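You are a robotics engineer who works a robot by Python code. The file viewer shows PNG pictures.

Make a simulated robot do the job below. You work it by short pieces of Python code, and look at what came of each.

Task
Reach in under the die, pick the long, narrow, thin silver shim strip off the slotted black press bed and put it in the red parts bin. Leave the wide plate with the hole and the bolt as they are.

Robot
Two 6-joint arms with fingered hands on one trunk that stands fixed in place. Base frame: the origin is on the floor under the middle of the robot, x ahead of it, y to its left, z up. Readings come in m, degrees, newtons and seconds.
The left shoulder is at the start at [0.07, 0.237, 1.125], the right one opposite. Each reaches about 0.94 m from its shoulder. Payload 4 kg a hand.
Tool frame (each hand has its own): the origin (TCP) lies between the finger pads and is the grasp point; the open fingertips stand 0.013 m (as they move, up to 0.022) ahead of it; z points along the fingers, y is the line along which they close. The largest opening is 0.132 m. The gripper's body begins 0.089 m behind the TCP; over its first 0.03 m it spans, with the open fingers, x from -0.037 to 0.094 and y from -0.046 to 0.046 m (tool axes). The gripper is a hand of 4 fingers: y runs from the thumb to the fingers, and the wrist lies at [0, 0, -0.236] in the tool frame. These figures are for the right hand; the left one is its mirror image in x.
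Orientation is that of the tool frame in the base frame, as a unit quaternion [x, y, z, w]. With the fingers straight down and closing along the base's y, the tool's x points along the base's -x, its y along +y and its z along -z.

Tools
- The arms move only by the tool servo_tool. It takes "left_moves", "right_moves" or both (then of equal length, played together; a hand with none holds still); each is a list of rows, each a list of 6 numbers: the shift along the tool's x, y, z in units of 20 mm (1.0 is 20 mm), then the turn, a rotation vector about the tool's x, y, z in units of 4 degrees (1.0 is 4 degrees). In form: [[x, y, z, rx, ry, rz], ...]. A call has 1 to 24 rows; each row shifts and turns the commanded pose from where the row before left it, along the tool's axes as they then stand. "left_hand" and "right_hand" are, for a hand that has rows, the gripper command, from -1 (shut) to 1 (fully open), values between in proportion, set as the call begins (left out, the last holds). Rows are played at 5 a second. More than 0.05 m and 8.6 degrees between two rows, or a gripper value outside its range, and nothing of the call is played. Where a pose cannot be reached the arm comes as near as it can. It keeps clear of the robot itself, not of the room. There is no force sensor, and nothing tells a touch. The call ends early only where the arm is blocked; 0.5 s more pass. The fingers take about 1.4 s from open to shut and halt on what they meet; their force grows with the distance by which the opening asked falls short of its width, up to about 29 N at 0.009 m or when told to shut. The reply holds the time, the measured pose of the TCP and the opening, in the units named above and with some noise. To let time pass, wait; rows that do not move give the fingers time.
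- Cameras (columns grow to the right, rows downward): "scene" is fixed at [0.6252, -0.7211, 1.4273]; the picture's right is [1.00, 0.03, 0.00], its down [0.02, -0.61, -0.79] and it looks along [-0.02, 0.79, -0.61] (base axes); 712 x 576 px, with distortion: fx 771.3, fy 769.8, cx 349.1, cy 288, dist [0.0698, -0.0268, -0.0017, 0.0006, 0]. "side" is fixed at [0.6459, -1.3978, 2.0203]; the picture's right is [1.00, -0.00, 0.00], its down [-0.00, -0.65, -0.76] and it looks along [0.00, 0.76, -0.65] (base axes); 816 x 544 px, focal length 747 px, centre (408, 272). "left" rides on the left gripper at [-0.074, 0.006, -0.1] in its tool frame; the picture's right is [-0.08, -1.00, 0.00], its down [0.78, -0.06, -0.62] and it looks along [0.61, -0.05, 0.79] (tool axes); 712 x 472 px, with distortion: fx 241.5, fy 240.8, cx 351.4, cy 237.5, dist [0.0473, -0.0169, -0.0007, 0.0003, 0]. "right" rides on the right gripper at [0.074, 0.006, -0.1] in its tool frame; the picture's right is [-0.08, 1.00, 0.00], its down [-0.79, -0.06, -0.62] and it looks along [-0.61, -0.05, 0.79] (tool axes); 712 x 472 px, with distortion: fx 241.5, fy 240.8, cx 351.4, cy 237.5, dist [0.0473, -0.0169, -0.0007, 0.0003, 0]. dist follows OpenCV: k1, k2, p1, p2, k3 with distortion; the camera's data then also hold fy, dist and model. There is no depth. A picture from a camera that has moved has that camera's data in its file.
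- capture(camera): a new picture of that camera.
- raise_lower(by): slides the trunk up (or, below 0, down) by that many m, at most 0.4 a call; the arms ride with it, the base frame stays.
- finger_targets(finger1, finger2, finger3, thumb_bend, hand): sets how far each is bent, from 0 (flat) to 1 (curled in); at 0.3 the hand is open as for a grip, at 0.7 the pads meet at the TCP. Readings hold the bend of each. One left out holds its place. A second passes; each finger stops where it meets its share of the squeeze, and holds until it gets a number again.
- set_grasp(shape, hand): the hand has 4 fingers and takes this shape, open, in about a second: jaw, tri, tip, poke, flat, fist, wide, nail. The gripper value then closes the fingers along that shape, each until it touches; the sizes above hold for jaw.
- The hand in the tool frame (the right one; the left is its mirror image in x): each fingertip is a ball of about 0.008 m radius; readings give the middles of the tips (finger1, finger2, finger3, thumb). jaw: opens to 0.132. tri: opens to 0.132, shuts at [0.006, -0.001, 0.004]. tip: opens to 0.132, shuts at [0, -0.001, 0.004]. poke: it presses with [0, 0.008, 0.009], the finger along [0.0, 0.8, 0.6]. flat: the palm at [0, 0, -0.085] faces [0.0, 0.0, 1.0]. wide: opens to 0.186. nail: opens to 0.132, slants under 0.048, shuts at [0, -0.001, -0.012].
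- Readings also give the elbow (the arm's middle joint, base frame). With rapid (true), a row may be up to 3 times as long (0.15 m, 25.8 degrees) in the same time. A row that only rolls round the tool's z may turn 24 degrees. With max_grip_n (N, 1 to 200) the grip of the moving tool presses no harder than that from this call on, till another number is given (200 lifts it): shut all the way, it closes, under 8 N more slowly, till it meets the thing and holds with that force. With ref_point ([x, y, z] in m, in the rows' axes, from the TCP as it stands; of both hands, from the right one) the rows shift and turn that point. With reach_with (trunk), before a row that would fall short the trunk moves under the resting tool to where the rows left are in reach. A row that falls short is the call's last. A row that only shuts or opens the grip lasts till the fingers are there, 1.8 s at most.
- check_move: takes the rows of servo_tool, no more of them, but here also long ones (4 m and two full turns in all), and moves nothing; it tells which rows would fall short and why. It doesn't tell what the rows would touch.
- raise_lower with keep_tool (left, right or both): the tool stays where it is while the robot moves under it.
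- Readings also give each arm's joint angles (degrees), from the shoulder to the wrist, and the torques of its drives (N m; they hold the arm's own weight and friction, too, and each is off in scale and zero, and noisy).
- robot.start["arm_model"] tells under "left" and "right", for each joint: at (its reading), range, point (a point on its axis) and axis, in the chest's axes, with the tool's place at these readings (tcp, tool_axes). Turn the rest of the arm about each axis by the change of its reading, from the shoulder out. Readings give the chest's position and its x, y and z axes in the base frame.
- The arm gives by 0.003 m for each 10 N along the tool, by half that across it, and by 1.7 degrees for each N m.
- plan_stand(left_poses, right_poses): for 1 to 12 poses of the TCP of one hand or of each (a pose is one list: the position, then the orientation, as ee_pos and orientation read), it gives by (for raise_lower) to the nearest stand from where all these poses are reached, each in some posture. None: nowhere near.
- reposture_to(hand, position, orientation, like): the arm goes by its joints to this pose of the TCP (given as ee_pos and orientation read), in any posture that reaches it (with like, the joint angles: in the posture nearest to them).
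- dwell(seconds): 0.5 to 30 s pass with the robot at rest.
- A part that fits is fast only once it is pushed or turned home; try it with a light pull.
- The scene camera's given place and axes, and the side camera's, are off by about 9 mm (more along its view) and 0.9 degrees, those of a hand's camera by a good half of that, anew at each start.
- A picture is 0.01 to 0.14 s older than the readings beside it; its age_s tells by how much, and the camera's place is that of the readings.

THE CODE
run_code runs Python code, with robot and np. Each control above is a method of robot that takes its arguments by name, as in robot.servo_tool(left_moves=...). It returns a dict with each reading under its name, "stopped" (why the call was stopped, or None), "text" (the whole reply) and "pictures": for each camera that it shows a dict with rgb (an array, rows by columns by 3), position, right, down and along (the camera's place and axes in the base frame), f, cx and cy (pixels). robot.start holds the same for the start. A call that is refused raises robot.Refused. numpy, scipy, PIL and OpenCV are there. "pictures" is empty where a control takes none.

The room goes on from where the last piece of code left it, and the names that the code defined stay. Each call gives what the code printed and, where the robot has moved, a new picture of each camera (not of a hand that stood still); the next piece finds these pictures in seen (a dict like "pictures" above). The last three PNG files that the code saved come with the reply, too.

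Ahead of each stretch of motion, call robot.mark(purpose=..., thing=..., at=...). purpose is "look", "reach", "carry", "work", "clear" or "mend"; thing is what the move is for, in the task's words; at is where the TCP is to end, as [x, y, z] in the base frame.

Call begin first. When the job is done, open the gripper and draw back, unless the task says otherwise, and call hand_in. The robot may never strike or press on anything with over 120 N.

Request:
begin()

```text
The code runs in /workdir/runs/start0.
time: 0.0
left_ee_pos: [0.3052, 0.3707, 0.6771]
left_orientation: [0.0, 1.0, 0.0, 0.0]
left_width: 0.1319
left_shape: jaw
left_bend: [0.3, 0.3, 0.3, 0.3]
left_fingertips: [[-0.0235, 0.0737, 0.0054], [-0.0002, 0.074, 0.0048], [0.0232, 0.0726, 0.0051], [0.0007, -0.0763, 0.0036]]
left_joint angles: [-28.3, 61.4, 0.0, 131.8, 50.8, -85.8, 125.9]
left_joint torques: [3.58, 11.65, -0.46, 4.76, 0.19, 0.08, -0.22]
left_elbow: [0.0154, 0.549, 0.9573]
right_ee_pos: [0.578, -0.2375, 0.6936]
right_orientation: [0.0, 1.0, 0.0, 0.0]
right_width: 0.1321
right_shape: jaw
right_bend: [0.3, 0.3, 0.3, 0.3]
right_fingertips: [[0.0228, 0.0744, 0.0052], [0.0002, 0.0734, 0.005], [-0.0227, 0.0738, 0.0044], [0.0002, -0.0746, 0.0042]]
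right_joint angles: [26.0, 0.0, 0.0, 88.9, 0.0, -114.9, -90.0]
right_joint torques: [17.73, -0.91, 1.4, 6.94, 0.14, 0.05, -0.01]
right_elbow: [0.2551, -0.2373, 0.8134]
trunk travel left (down, up): [-0.607, 0.333]
chest position: [0.0002, -0.0, 1.1242]
chest axes: [[1.0, 0.0, -0.0003], [0.0, 1.0, -0.0001], [0.0003, 0.0001, 1.0]]
at 0 s; pictures: scene, right, left, side
```

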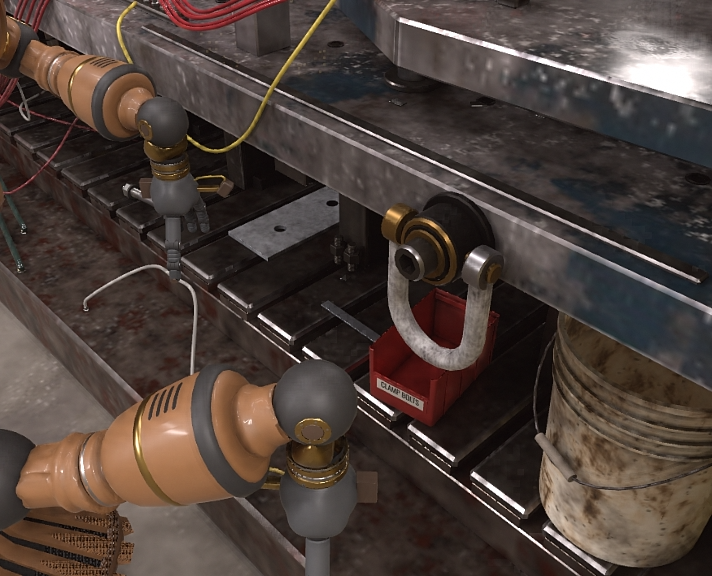

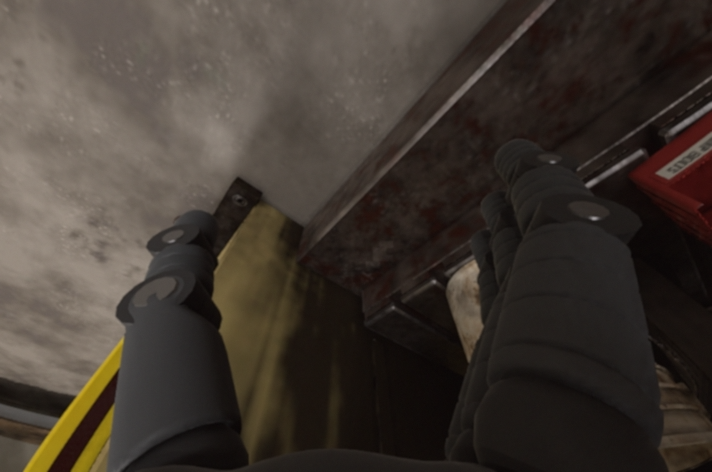

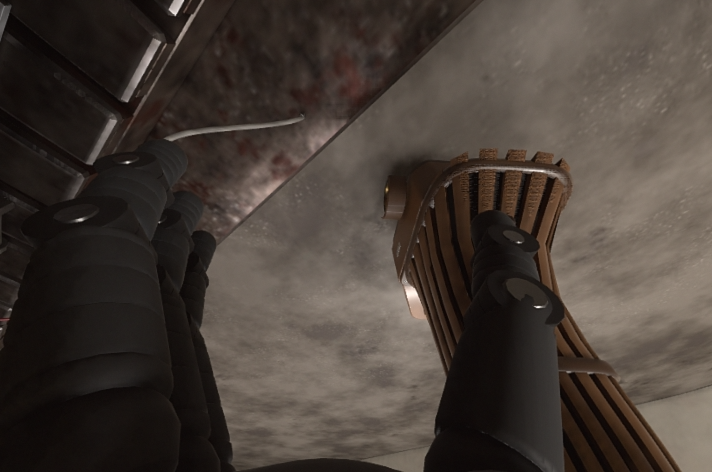

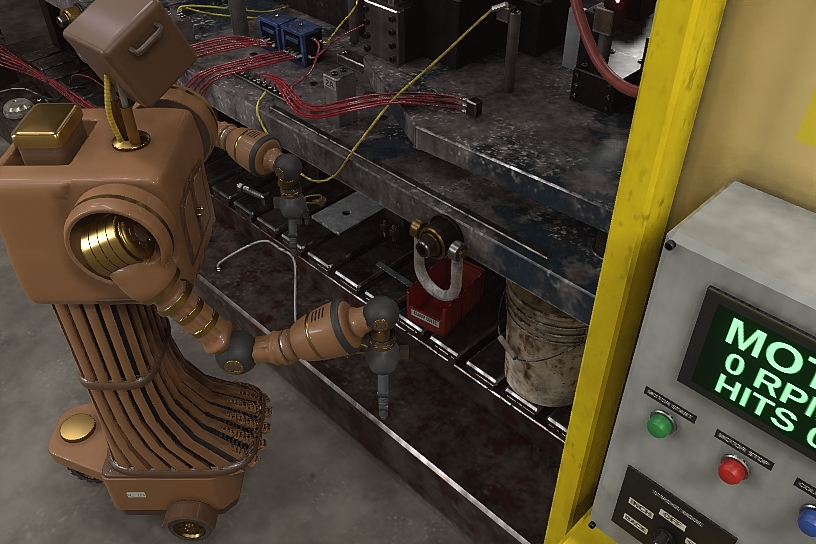

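```python
import numpy as np, cv2, json
from PIL import Image
S=robot.start
print(S.keys())
for k,v in S['pictures'].items():
    print(k,{a:(b if a!='rgb' else b.shape) for a,b in v.items()})
print(json.dumps(S['arm_model'],default=lambda o:np.array(o).tolist()))
def crop(img,x0,y0,x1,y1,s,name,gamma=1.0):
    c=img[y0:y1,x0:x1]
    c=(255*(c/255.)**gamma).astype(np.uint8)
    c=cv2.resize(c,None,fx=s,fy=s,interpolation=cv2.INTER_CUBIC)
    c=np.ascontiguousarray(c)
    st=10 if s>=6 else 20 if s>=3 else 50
    for x in range((x0//st+1)*st,x1,st):
        X=int((x-x0+0.5)*s); cv2.line(c,(X,0),(X,6),(0,255,255),1); cv2.putText(c,str(x),(X-12,18),0,0.35,(0,255,255),1)
    for y in range((y0//st+1)*st,y1,st):
        Y=int((y-y0+0.5)*s); cv2.line(c,(0,Y),(6,Y),(0,255,255),1); cv2.putText(c,str(y),(8,Y+4),0,0.35,(0,255,255),1)
    Image.fromarray(c).save(name)
P0=S['pictures']
crop(P0['scene']['rgb'],200,160,540,460,3,'a.png',0.7)
crop(P0['side']['rgb'],290,170,530,380,4,'b.png',0.7)
crop(P0['scene']['rgb'],300,270,420,380,8,'c.png',0.7)
```

```text
dict_keys(['stopped', 'text', 'time', 'left_ee_pos', 'left_orientation', 'left_width', 'left_shape', 'left_bend', 'left_fingertips', 'left_joint angles', 'left_joint torques', 'left_elbow', 'right_ee_pos', 'right_orientation', 'right_width', 'right_shape', 'right_bend', 'right_fingertips', 'right_joint angles', 'right_joint torques', 'right_elbow', 'trunk travel left (down, up)', 'chest position', 'chest axes', 'pictures', 'arm_model'])
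scene {'position': array([ 0.6252, -0.7211,  1.4273]), 'right': array([0.9995, 0.0305, 0.    ]), 'down': array([ 0.0186, -0.6116, -0.7909]), 'along': array([-0.0241,  0.7906, -0.6119]), 'f': 771.3, 'cx': 349.1, 'cy': 288.0, 'fy': 769.8, 'dist': array([ 0.0698, -0.0268, -0.0017,  0.0006,  0.    ]), 'model': 'radial', 'age_s': 0.038, 'rgb': (576, 712, 3)}
right {'position': array([ 0.5045, -0.2317,  0.7951]), 'right': array([ 0.0776,  0.997 , -0.0022]), 'down': array([ 0.7853, -0.0598,  0.6162]), 'along': array([ 0.6142, -0.0496, -0.7876]), 'f': 241.5, 'cx': 351.4, 'cy': 237.5, 'fy': 240.8, 'dist': array([ 0.0473, -0.0169, -0.0007,  0.0003,  0.    ]), 'model': 'radial', 'age_s': 0.02, 'rgb': (472, 712, 3)}
left {'position': array([0.3791, 0.379 , 0.7782]), 'right': array([ 7.77e-02, -9.97e-01, -1.00e-04]), 'down': array([-0.7848, -0.0612,  0.6168]), 'along': array([-0.615 , -0.0479, -0.7871]), 'f': 241.5, 'cx': 351.4, 'cy': 237.5, 'fy': 240.8, 'dist': array([ 0.0473, -0.0169, -0.0007,  0.0003,  0.    ]), 'model': 'radial', 'age_s': 0.025, 'rgb': (472, 712, 3)}
side {'position': array([ 0.6459, -1.3978,  2.0203]), 'right': array([ 1.    , -0.0011,  0.    ]), 'down': array([-7.000e-04, -6.463e-01, -7.631e-01]), 'along': array([ 0.0008,  0.7631, -0.6463]), 'f': 747.3, 'cx': 408.0, 'cy': 272.0, 'age_s': 0.041, 'rgb': (544, 816, 3)}
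{"left": {"at": [-28.33, 61.37, 0.0, 131.79, 50.77, -85.82, 125.91], "range": [[-66.0, 170.0], [-23.0, 147.0], [0.0, 0.0], [2.0, 144.0], [-164.0, 164.0], [-115.0, 115.0], [-172.0, 172.0]], "point": [[0.0697, 0.1637, 0.0003], [0.0697, 0.2366, 0.0003], [0.0453, 0.331, -0.0451], [0.0158, 0.5512, -0.1657], [0.1171, 0.5078, -0.1933], [0.3048, 0.3719, -0.2102], [0.3048, 0.3719, -0.2652]], "axis": [[0.0, -1.0, -0.0001], [0.8803, 0.0, -0.4743], [0.0, 0.0, 0.0], [-0.4164, -0.479, -0.7728], [-0.8078, 0.585, 0.0726], [-0.5865, -0.8099, -0.0003], [-0.0003, -0.0002, 1.0]], "slides": [false, false, false, false, false, false, false], "tcp": [0.3049, 0.3719, -0.4466], "tool_axes": [[-1.0, 0.0, -0.0003], [0.0, 1.0, 0.0002], [0.0003, 0.0002, -1.0]]}, "right": {"at": [26.02, 0.0, 0.0, 88.88, 0.0, -114.9, -90.0], "range": [[-66.0, 170.0], [-23.0, 147.0], [0.0, 0.0], [2.0, 144.0], [-164.0, 164.0], [-115.0, 115.0], [-172.0, 172.0]], "point": [[0.0697, -0.1639, 0.0003], [0.0697, -0.2368, 0.0002], [0.1169, -0.2368, -0.0964], [0.2551, -0.2368, -0.3081], [0.3674, -0.2368, -0.2904], [0.5781, -0.2368, -0.1925], [0.5781, -0.2368, -0.2475]], "axis": [[0.0, -1.0, -0.0001], [-0.8985, 0.0, -0.4389], [0.0, 0.0, 0.0], [0.0, -1.0, -0.0001], [0.907, 0.0, 0.4212], [0.0, -1.0, -0.0001], [0.0003, 0.0001, -1.0]], "slides": [false, false, false, false, false, false, false], "tcp": [0.5782, -0.2368, -0.4289], "tool_axes": [[-1.0, 0.0, -0.0003], [0.0, 1.0, 0.0001], [0.0003, 0.0001, -1.0]]}}
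at 0 s; pictures: a.png, b.png, c.png
```

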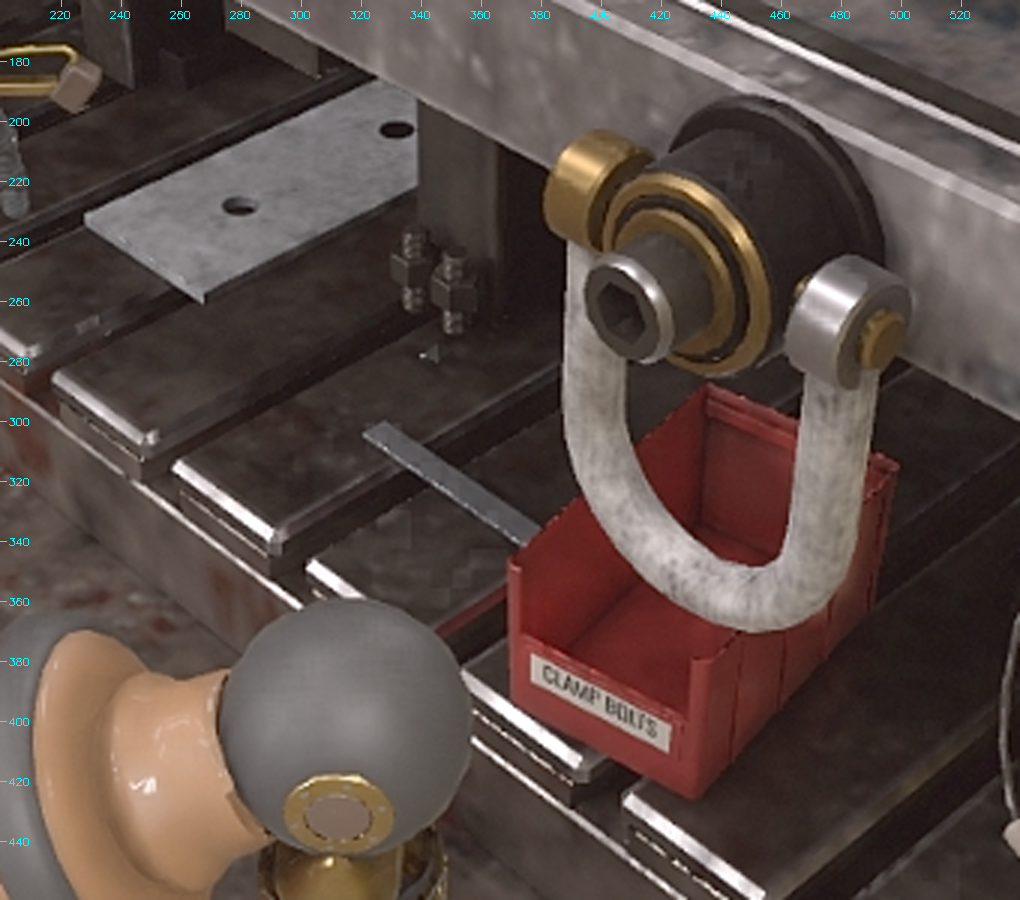

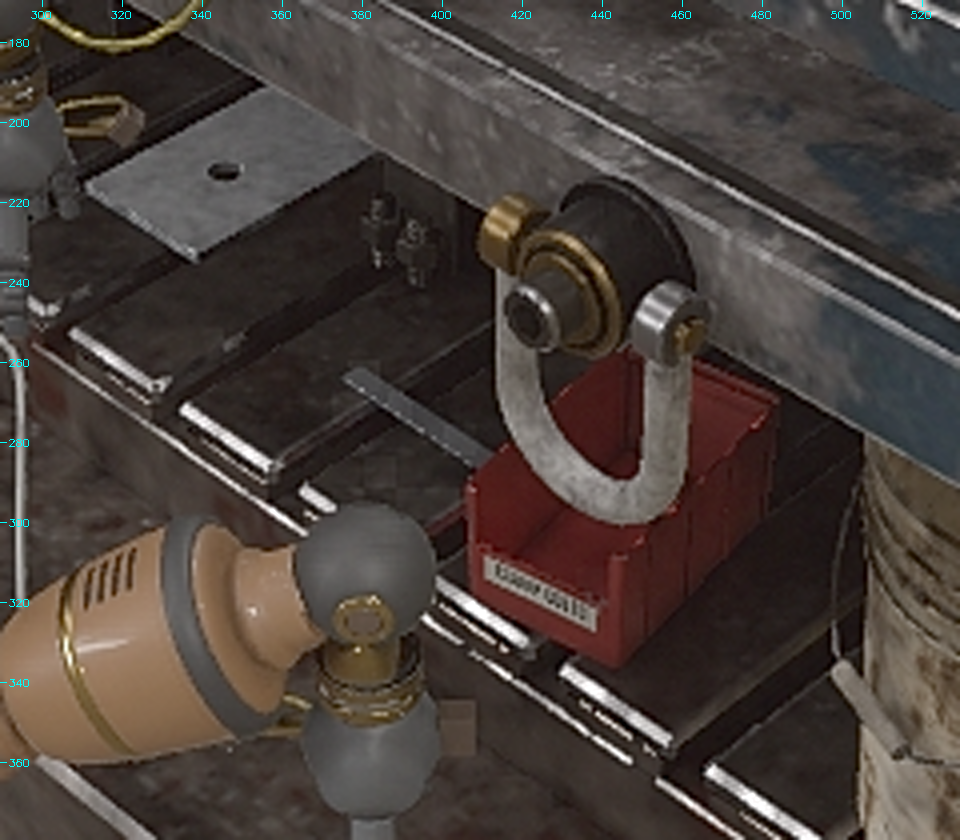

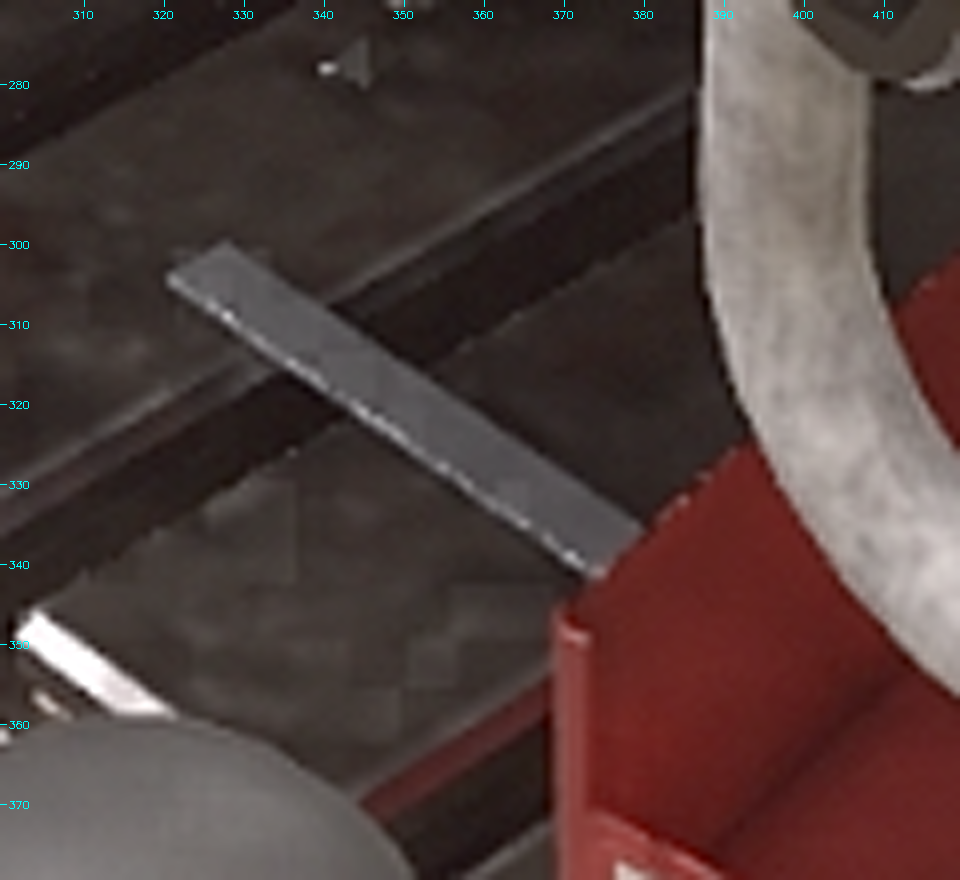

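```python
crop(P0['right']['rgb'],540,60,712,280,6,'a.png',0.6)
crop(P0['left']['rgb'],0,0,340,260,3,'b.png',0.6)
crop(P0['scene']['rgb'],0,0,712,576,2,'c.png',0.65)
```

```text
at 0 s; pictures: a.png, b.png, c.png
```

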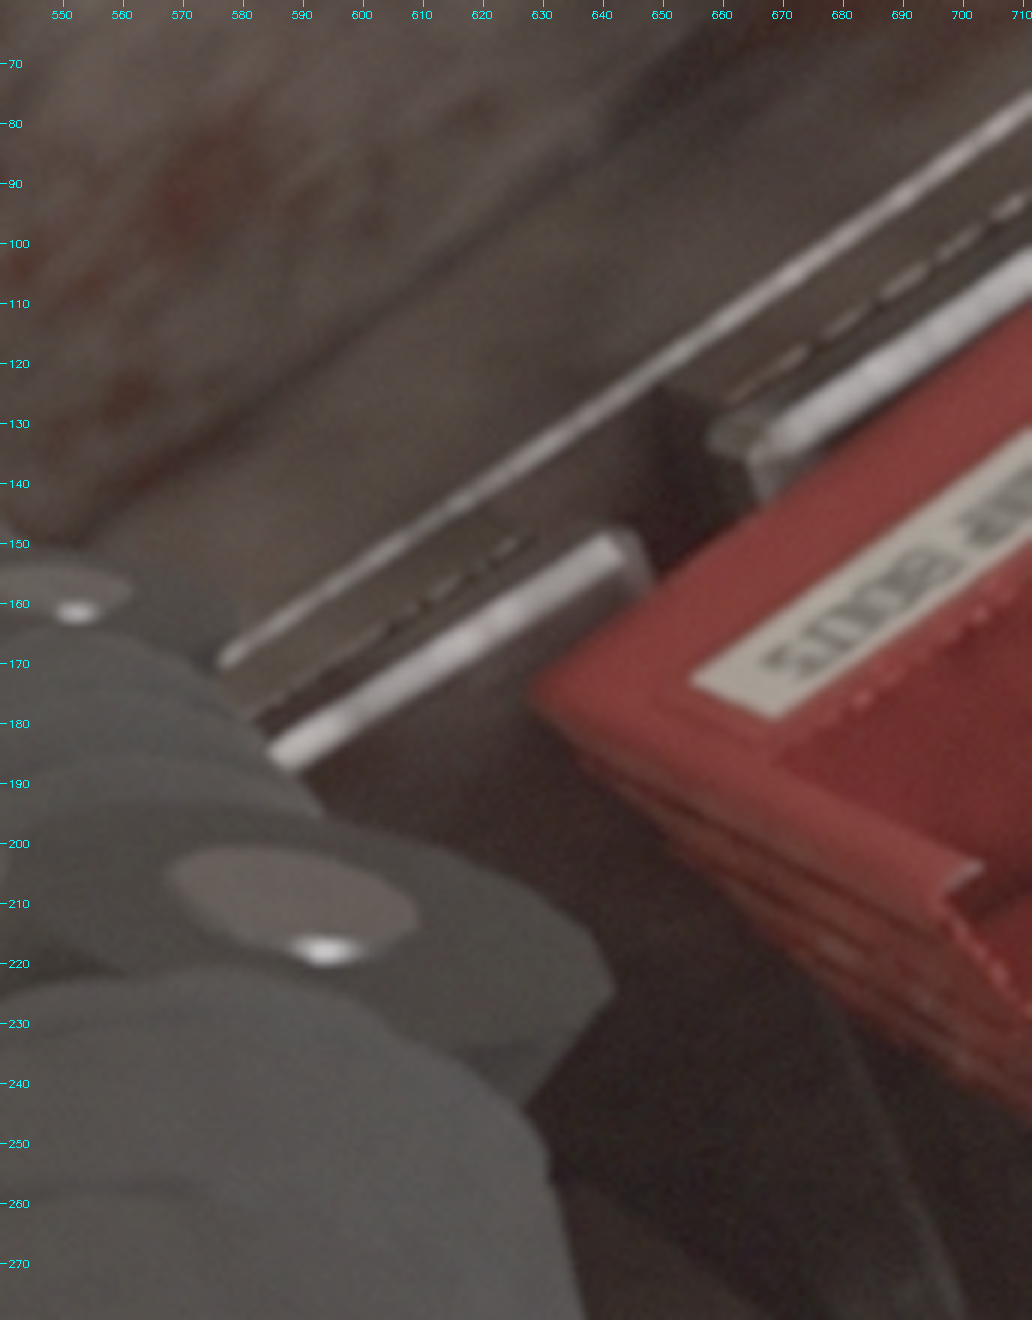

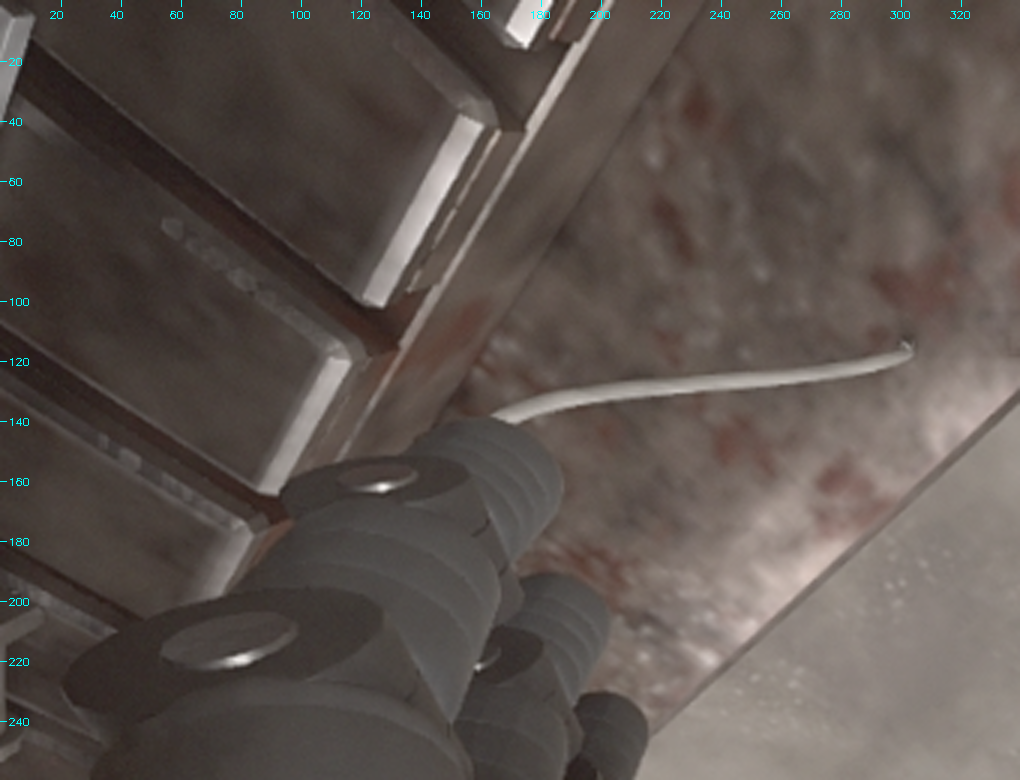

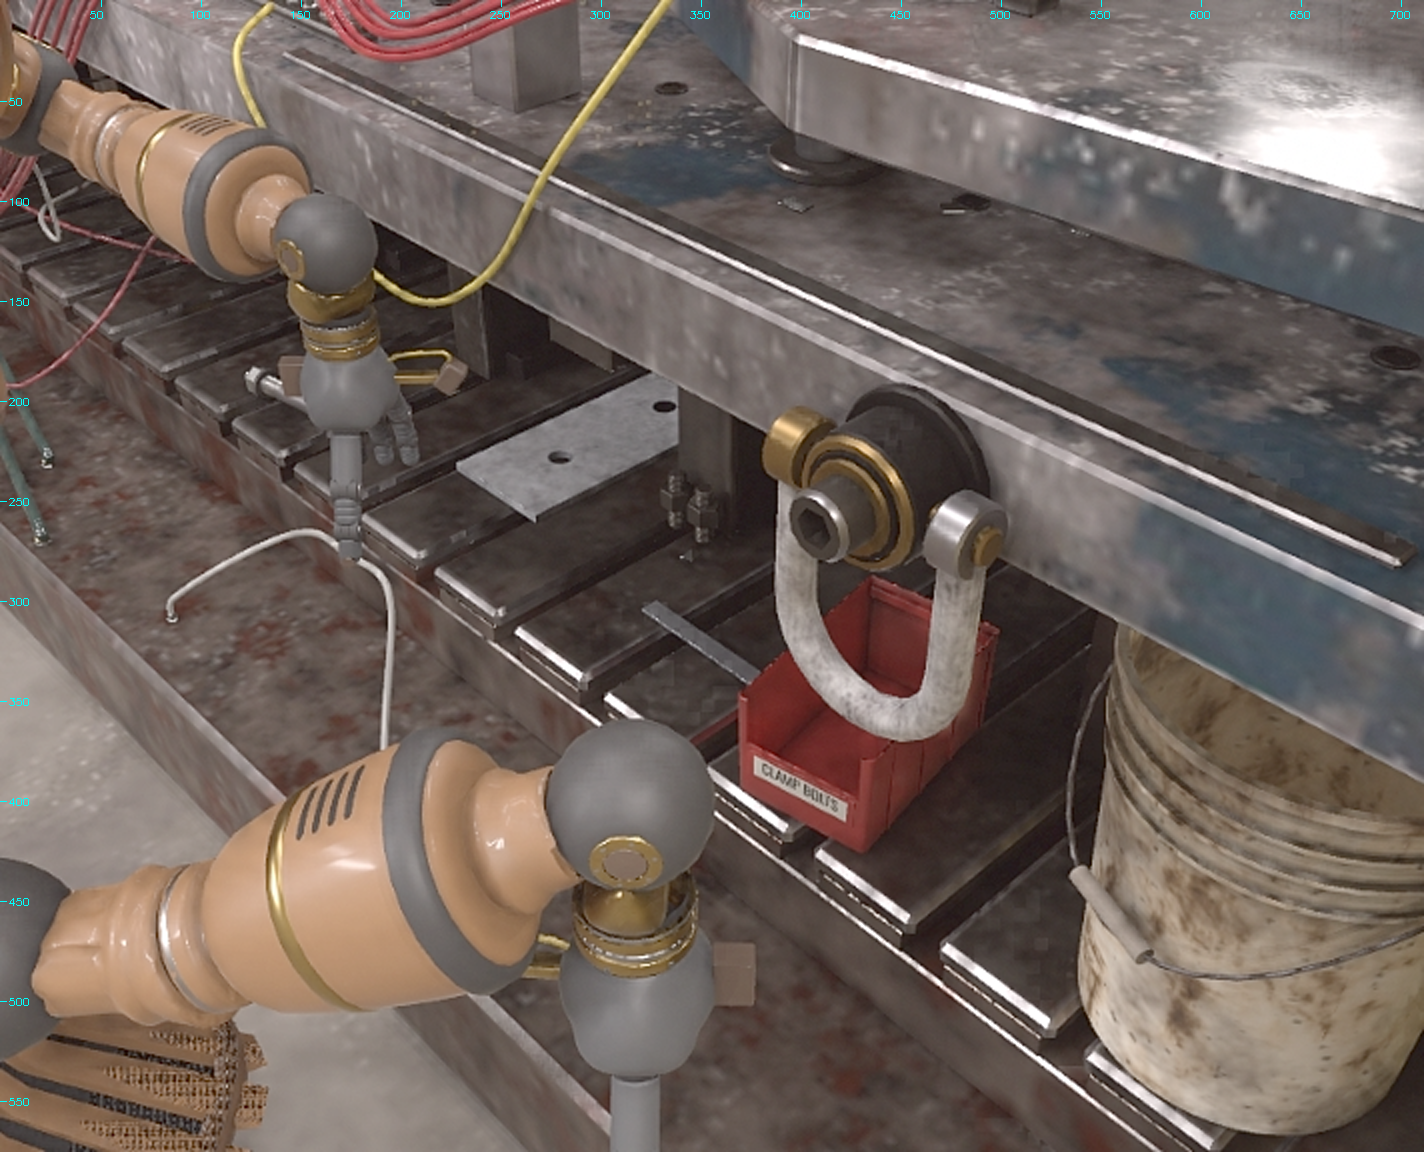

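```python
np.set_printoptions(precision=4,suppress=True,linewidth=150)
from scipy.spatial.transform import Rotation as Rot
def Kd(c):
    K=np.array([[c['f'],0,c['cx']],[0,c.get('fy',c['f']),c['cy']],[0,0,1.]])
    return K,np.array(c.get('dist',np.zeros(5)),float)
def Rc(c):
    R=np.array([c['right'],c['down'],c['along']]).T
    u,s,vt=np.linalg.svd(R); return u@vt
def ray(c,uv):
    K,d=Kd(c)
    p=cv2.undistortPointsIter(np.array([[uv]],float),K,d,None,None,(3,100,1e-9))[0,0]
    v=Rc(c)@np.array([p[0],p[1],1]); return np.array(c['position'],float),v/np.linalg.norm(v)
def proj(c,P):
    K,d=Kd(c); P=np.atleast_2d(P).astype(float)
    Q=(P-c['position'])@Rc(c)
    return cv2.projectPoints(Q,np.zeros(3),np.zeros(3),K,d)[0][:,0]
def onz(c,uv,z):
    o,v=ray(c,uv); return o+v*(z-o[2])/v[2]
def tri(obs):
    A=np.zeros((3,3));b=np.zeros(3)
    for c,uv in obs:
        o,v=ray(c,uv); M=np.eye(3)-np.outer(v,v); A+=M;b+=M@o
    p=np.linalg.solve(A,b)
    return p,[ (proj(c,p)[0]-uv).round(1) for c,uv in obs]
sc,sd,rc,lc=P0['scene'],P0['side'],P0['right'],P0['left']
print('bin bottom corner',tri([(sc,(431,425.5)),(rc,(628,175))]), tri([(sd,(444,336)),(rc,(628,175))]),tri([(sd,(444,336)),(sc,(431,425.5))]))
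print('label br',tri([(sc,(422.5,410.5)),(rc,(655,172.5))]))
print('label tr',tri([(sc,(423,402)),(rc,(668.5,179))]))
print('bin top corner',tri([(sc,(433.5,379.5)),(rc,(700,205))]))
print('bar corner',tri([(sc,(409,424.5)),(rc,(642,150))]))
print('wire end',tri([(sc,(85.5,309)),(lc,(302,114))]),tri([(sd,(218,269)),(lc,(302,114))]))
print('plate corner',tri([(sc,(228,231)),(sd,(311,215.5))]),tri([(sc,(267.5,259)),(sd,(338,233.5))]))
print('shim',tri([(sc,(320.5,304)),(sd,(375.3,263.5))]))
print('hex',tri([(sc,(406,264)),(sd,(421.5,249))]))
print('ring bottom',tri([(sc,(452,370)),(sd,(445,300.5))]))
print('left thumb',proj(sc,np.array(S['left_ee_pos'])+[0,-0.076,-0.004]),proj(sd,np.array(S['left_ee_pos'])+[0,-0.076,-0.004]))
print('wrists',proj(sc,[[0.3052,0.3707,0.6771+.236],[0.578,-0.2375,0.6936+.236]]),proj(sd,[[0.3052,0.3707,0.6771+.236],[0.578,-0.2375,0.6936+.236]]))
```

```text
bin bottom corner (array([0.7459, 0.2722, 0.3432]), [array([-1.2, -2.9]), array([-4.5,  0.5])]) (array([0.7627, 0.3105, 0.3096]), [array([-0.3, -1.6]), array([-3.7, -0.1])]) (array([0.7607, 0.3319, 0.2754]), [array([-1.5,  1.2]), array([ 2.6, -1.9])])
label br (array([0.7279, 0.2791, 0.3759]), [array([-1.5, -3.1]), array([-5.5,  0.8])])
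label tr (array([0.7264, 0.273 , 0.405 ]), [array([-1.8, -3.2]), array([-6.2,  1. ])])
bin top corner (array([0.7404, 0.2701, 0.466 ]), [array([-2.4, -3.6]), array([-7.8,  1.1])])
bar corner (array([0.7062, 0.2897, 0.3246]), [array([-1.2, -2.7]), array([-4.5,  0.8])])
wire end (array([0.2177, 0.3892, 0.52  ]), [array([63.2, -4.5]), array([31.2, 96.9])]) (array([0.1858, 0.4066, 0.5007]), [array([43.6,  1. ]), array([ 18.8, 108.3])])
plate corner (array([0.2867, 0.8415, 0.3918]), [array([ 1.4, -1.8]), array([-0.9,  1.2])]) (array([0.3893, 0.7696, 0.3624]), [array([ 1.6, -2. ]), array([-1. ,  1.3])])
shim (array([0.5458, 0.3375, 0.5776]), [array([ 1.9, -2.9]), array([-1.1,  1.7])])
hex (array([0.679 , 0.1142, 0.8204]), [array([2.5, 1.7]), array([-1.3, -0.8])])
ring bottom (array([0.7449, 0.0627, 0.682 ]), [array([ 0.5, -1.3]), array([-0.2,  0.7])])
left thumb [[173.3992 269.2868]] [[289.6041 249.334 ]]
wrists [[161.2523 113.1207]
 [312.7138 396.6068]] [[284.0051 164.2084]
 [375.5071 310.749 ]]
at 0 s; pictures: none, as the robot has not moved
```

```python
crop(P0['scene']['rgb'],110,80,290,300,5,'a.png',0.7)
crop(P0['side']['rgb'],200,130,360,300,6,'b.png',0.7)
crop(P0['side']['rgb'],280,280,470,440,6,'c.png',0.7)
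```

```text
at 0 s; pictures: a.png, b.png, c.png
```

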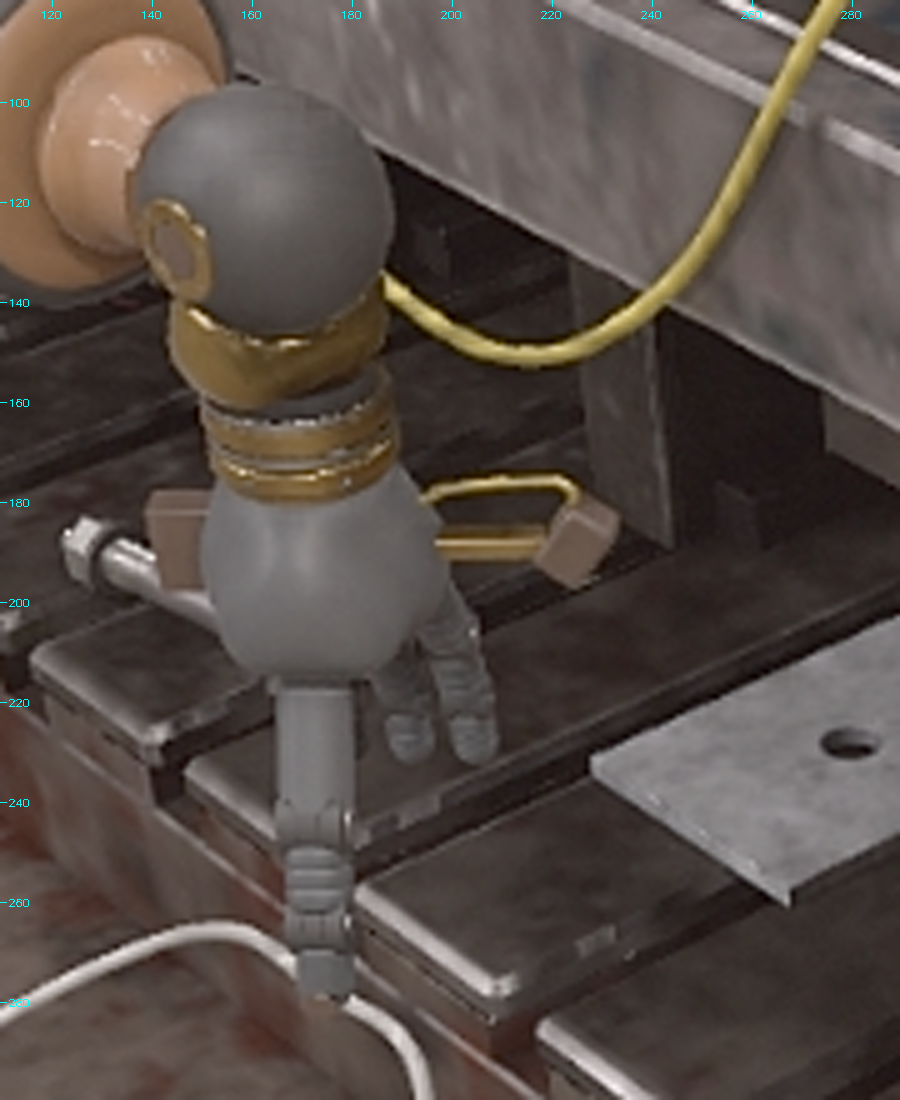

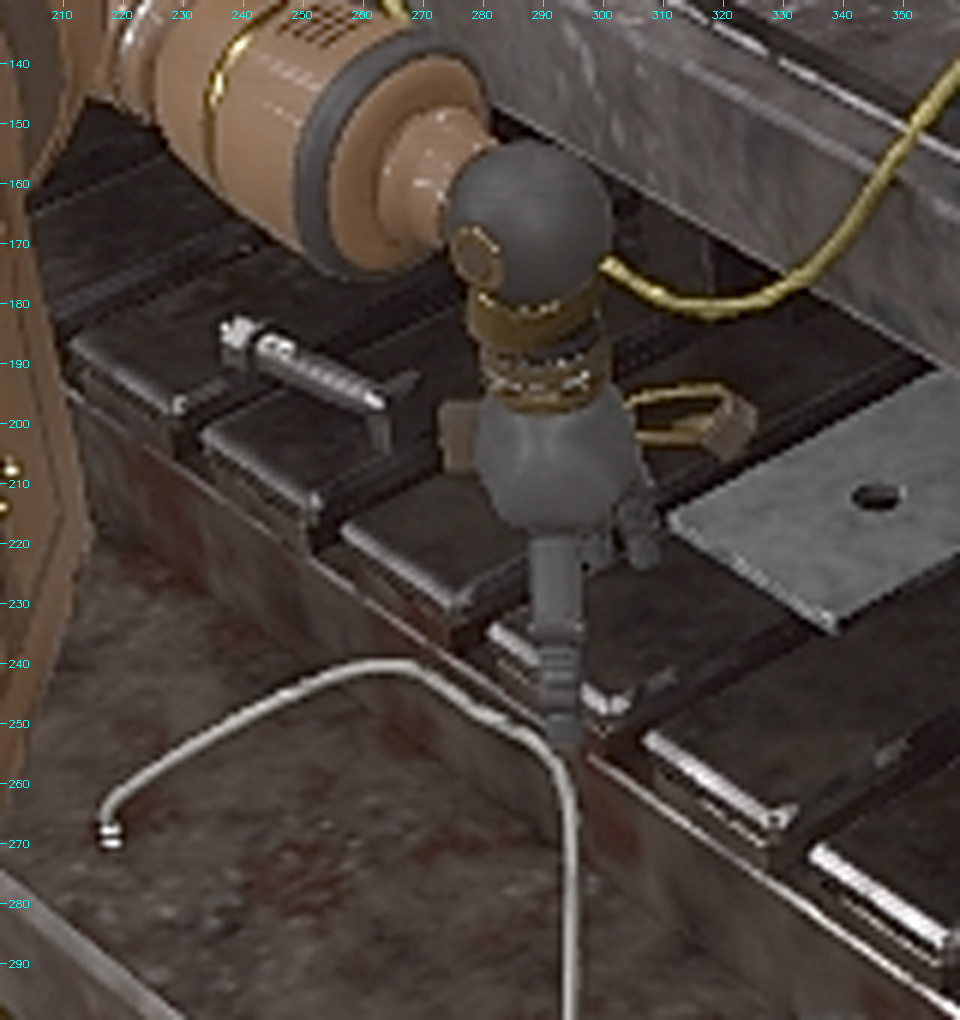

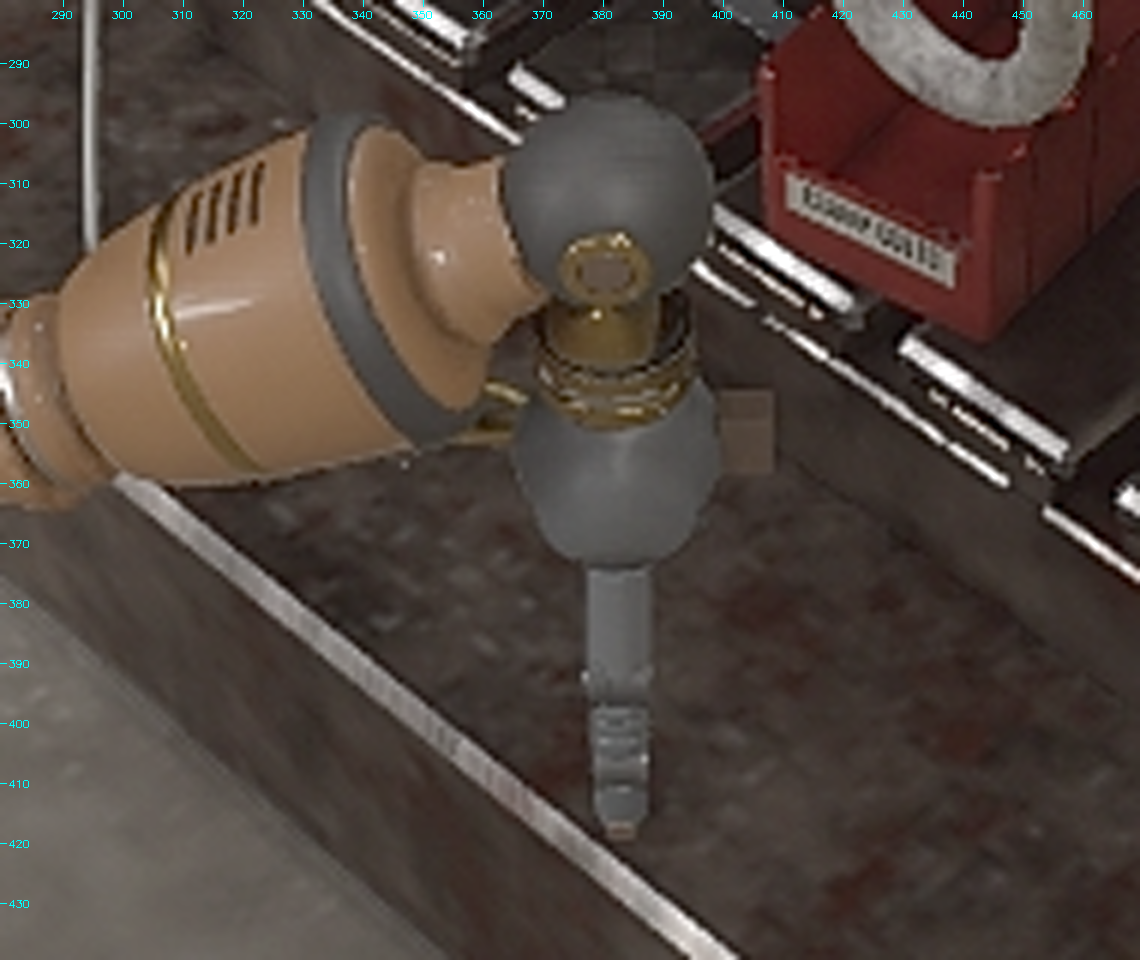

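```python
crop(P0['scene']['rgb'],350,270,520,470,6,'a.png',0.7)
crop(P0['side']['rgb'],100,0,660,544,2,'b.png',0.65)
crop(P0['right']['rgb'],0,0,712,472,2,'c.png',0.55)
```

```text
at 0 s; pictures: a.png, b.png, c.png
```

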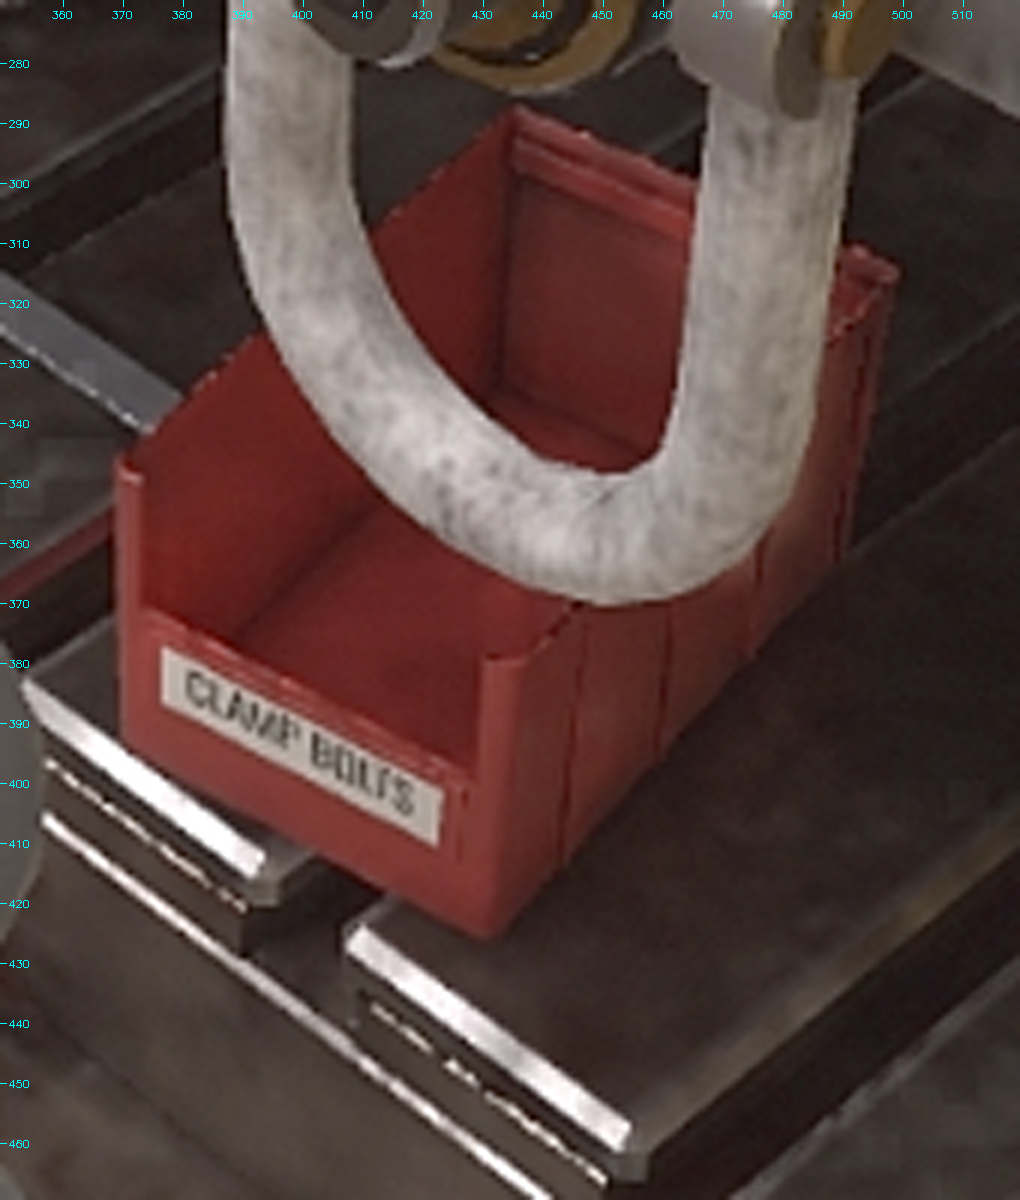

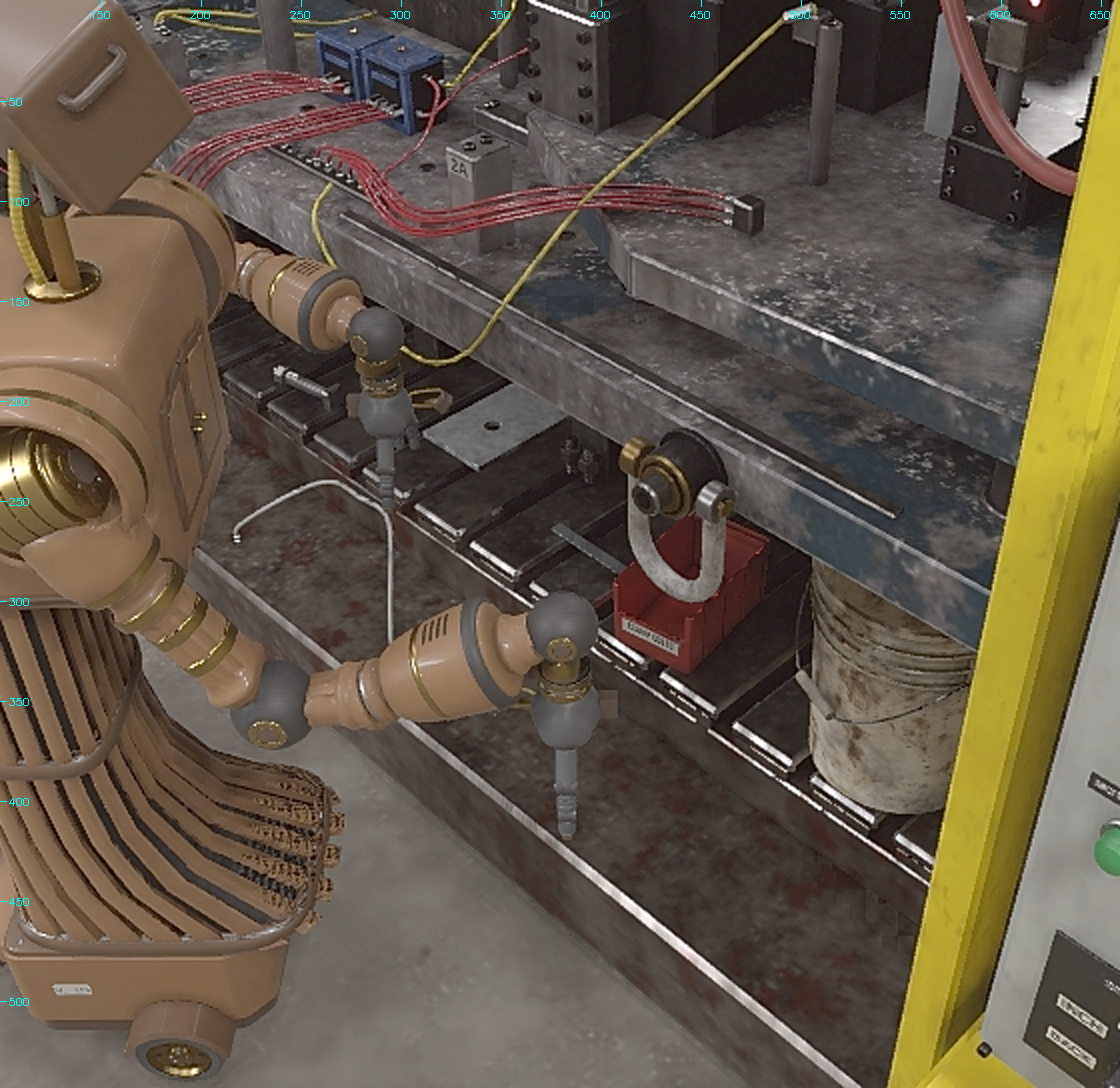

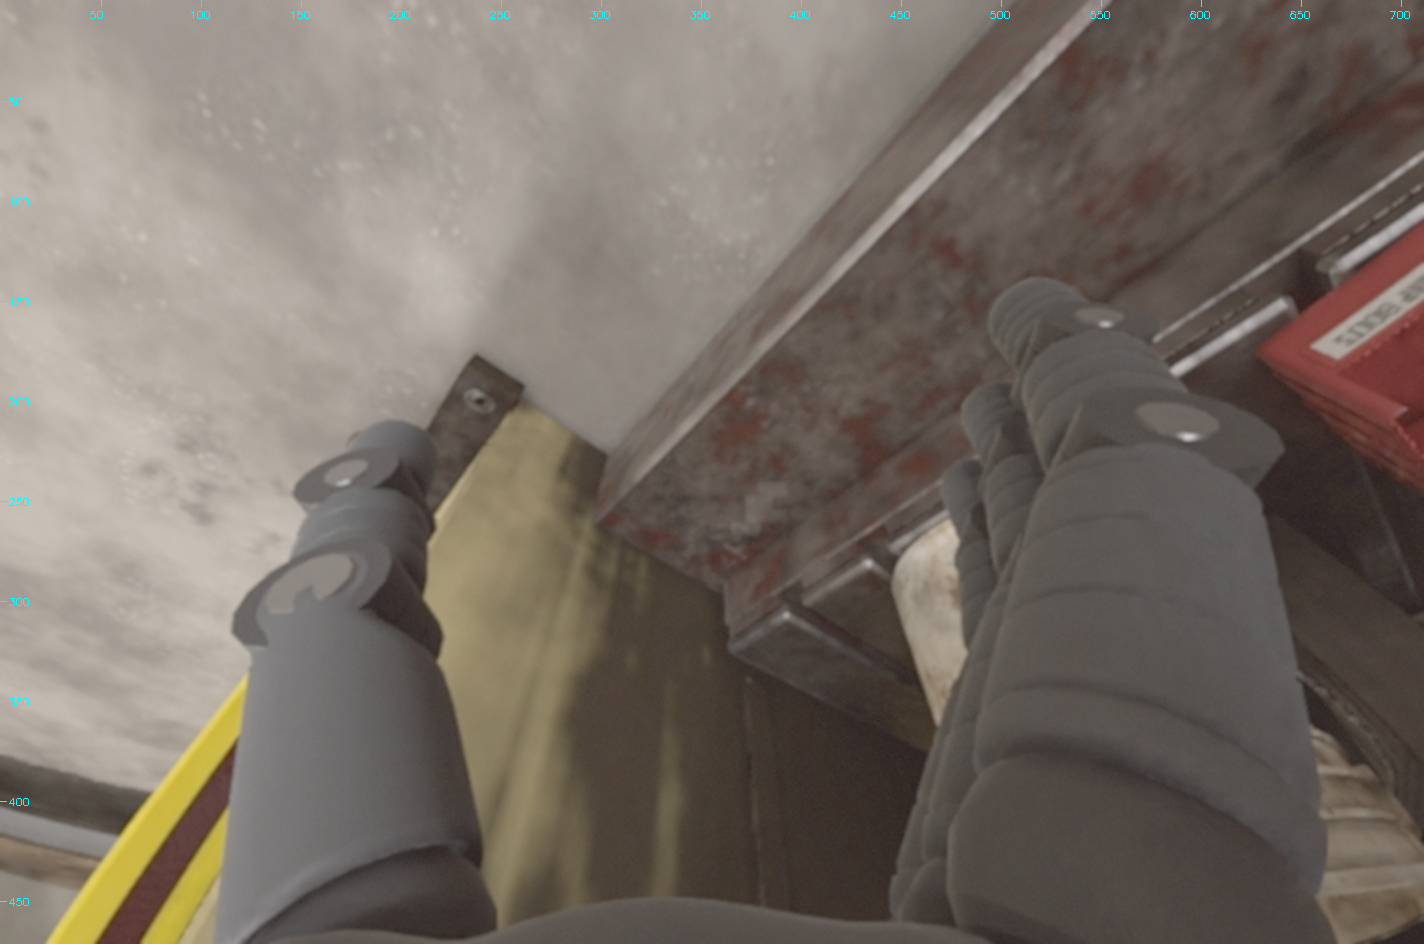

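```python
bars_sc={(0,0):(259,316),(0,1):(291,339),(-1,0):(218.5,285.5),(-1,1):(249,306),(-2,0):(181.5,258.5),(-2,1):(209,277),(-3,0):(147.5,233.5),(-4,0):(116.5,211.5),(-4,1):(140.5,226.5),(1,0):(303,347.5),(2,0):(354,384.5),(2,1):(392.5,413.5),(3,0):(408,426),(3,1):(454,459.5)}
for k,uv in sorted(bars_sc.items()):
    p=onz(sc,uv,0.33); print(k,p,proj(lc,p),proj(rc,p),proj(sd,p))
```

```text
(-4, 0) [-0.0436  1.0087  0.33  ] [[ 68.8422 244.417 ]] [[ 6.2832e+08 -4.1475e+08]] [[231.3721 204.3798]]
(-4, 1) [0.0366 0.9392 0.33  ] [[ 79.7562 217.8501]] [[-3.7798e+09  2.4104e+09]] [[248.9953 214.7921]]
(-3, 0) [0.0621 0.9076 0.33  ] [[ 88.4795 208.7643]] [[-1.6323e+08  1.0365e+08]] [[254.3347 219.6554]]
(-2, 0) [0.1699 0.8016 0.33  ] [[115.4342 163.0031]] [[-482284.4395  292768.8612]] [[278.9764 236.5879]]
(-2, 1) [0.2497 0.7289 0.33  ] [[136.667  120.1898]] [[-42678.6085  25096.7384]] [[298.3047 248.7833]]
(-1, 0) [0.2774 0.6967 0.33  ] [[149.6425 103.378 ]] [[-19608.9574  11627.534 ]] [[305.0259 254.3422]]
(-1, 1) [0.3584 0.6232 0.33  ] [[178.8376  44.0525]] [[-2164.3328  1583.1826]] [[325.8267 267.4259]]
(0, 0) [0.3852 0.5888 0.33  ] [[197.9845  21.5581]] [[-664.036  772.586]] [[332.6963 273.757 ]]
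(0, 1) [0.4631 0.5141 0.33  ] [[242.9693 -58.9674]] [[605.8853 112.0265]] [[353.8461 287.9187]]
(1, 0) [0.4909 0.4878 0.33  ] [[262.485  -92.8208]] [[710.5278  66.7936]] [[361.6275 293.0504]]
(2, 0) [0.6014 0.381  0.33  ] [[ 366.8774 -209.4397]] [[729.764  86.573]] [[393.8338 314.7796]]
(2, 1) [0.6771 0.3051 0.33  ] [[365.2201 167.3853]] [[659.1343 135.0293]] [[417.189  331.1273]]
(3, 0) [0.7058 0.2742 0.33  ] [[183.9323 915.9462]] [[631.4558 152.2388]] [[426.3469 338.0018]]
(3, 1) [0.786 0.197 0.33 ] [[-6132.2407 17976.5827]] [[567.2074 193.8102]] [[452.7708 355.8129]]
at 0 s; pictures: none, as the robot has not moved
```

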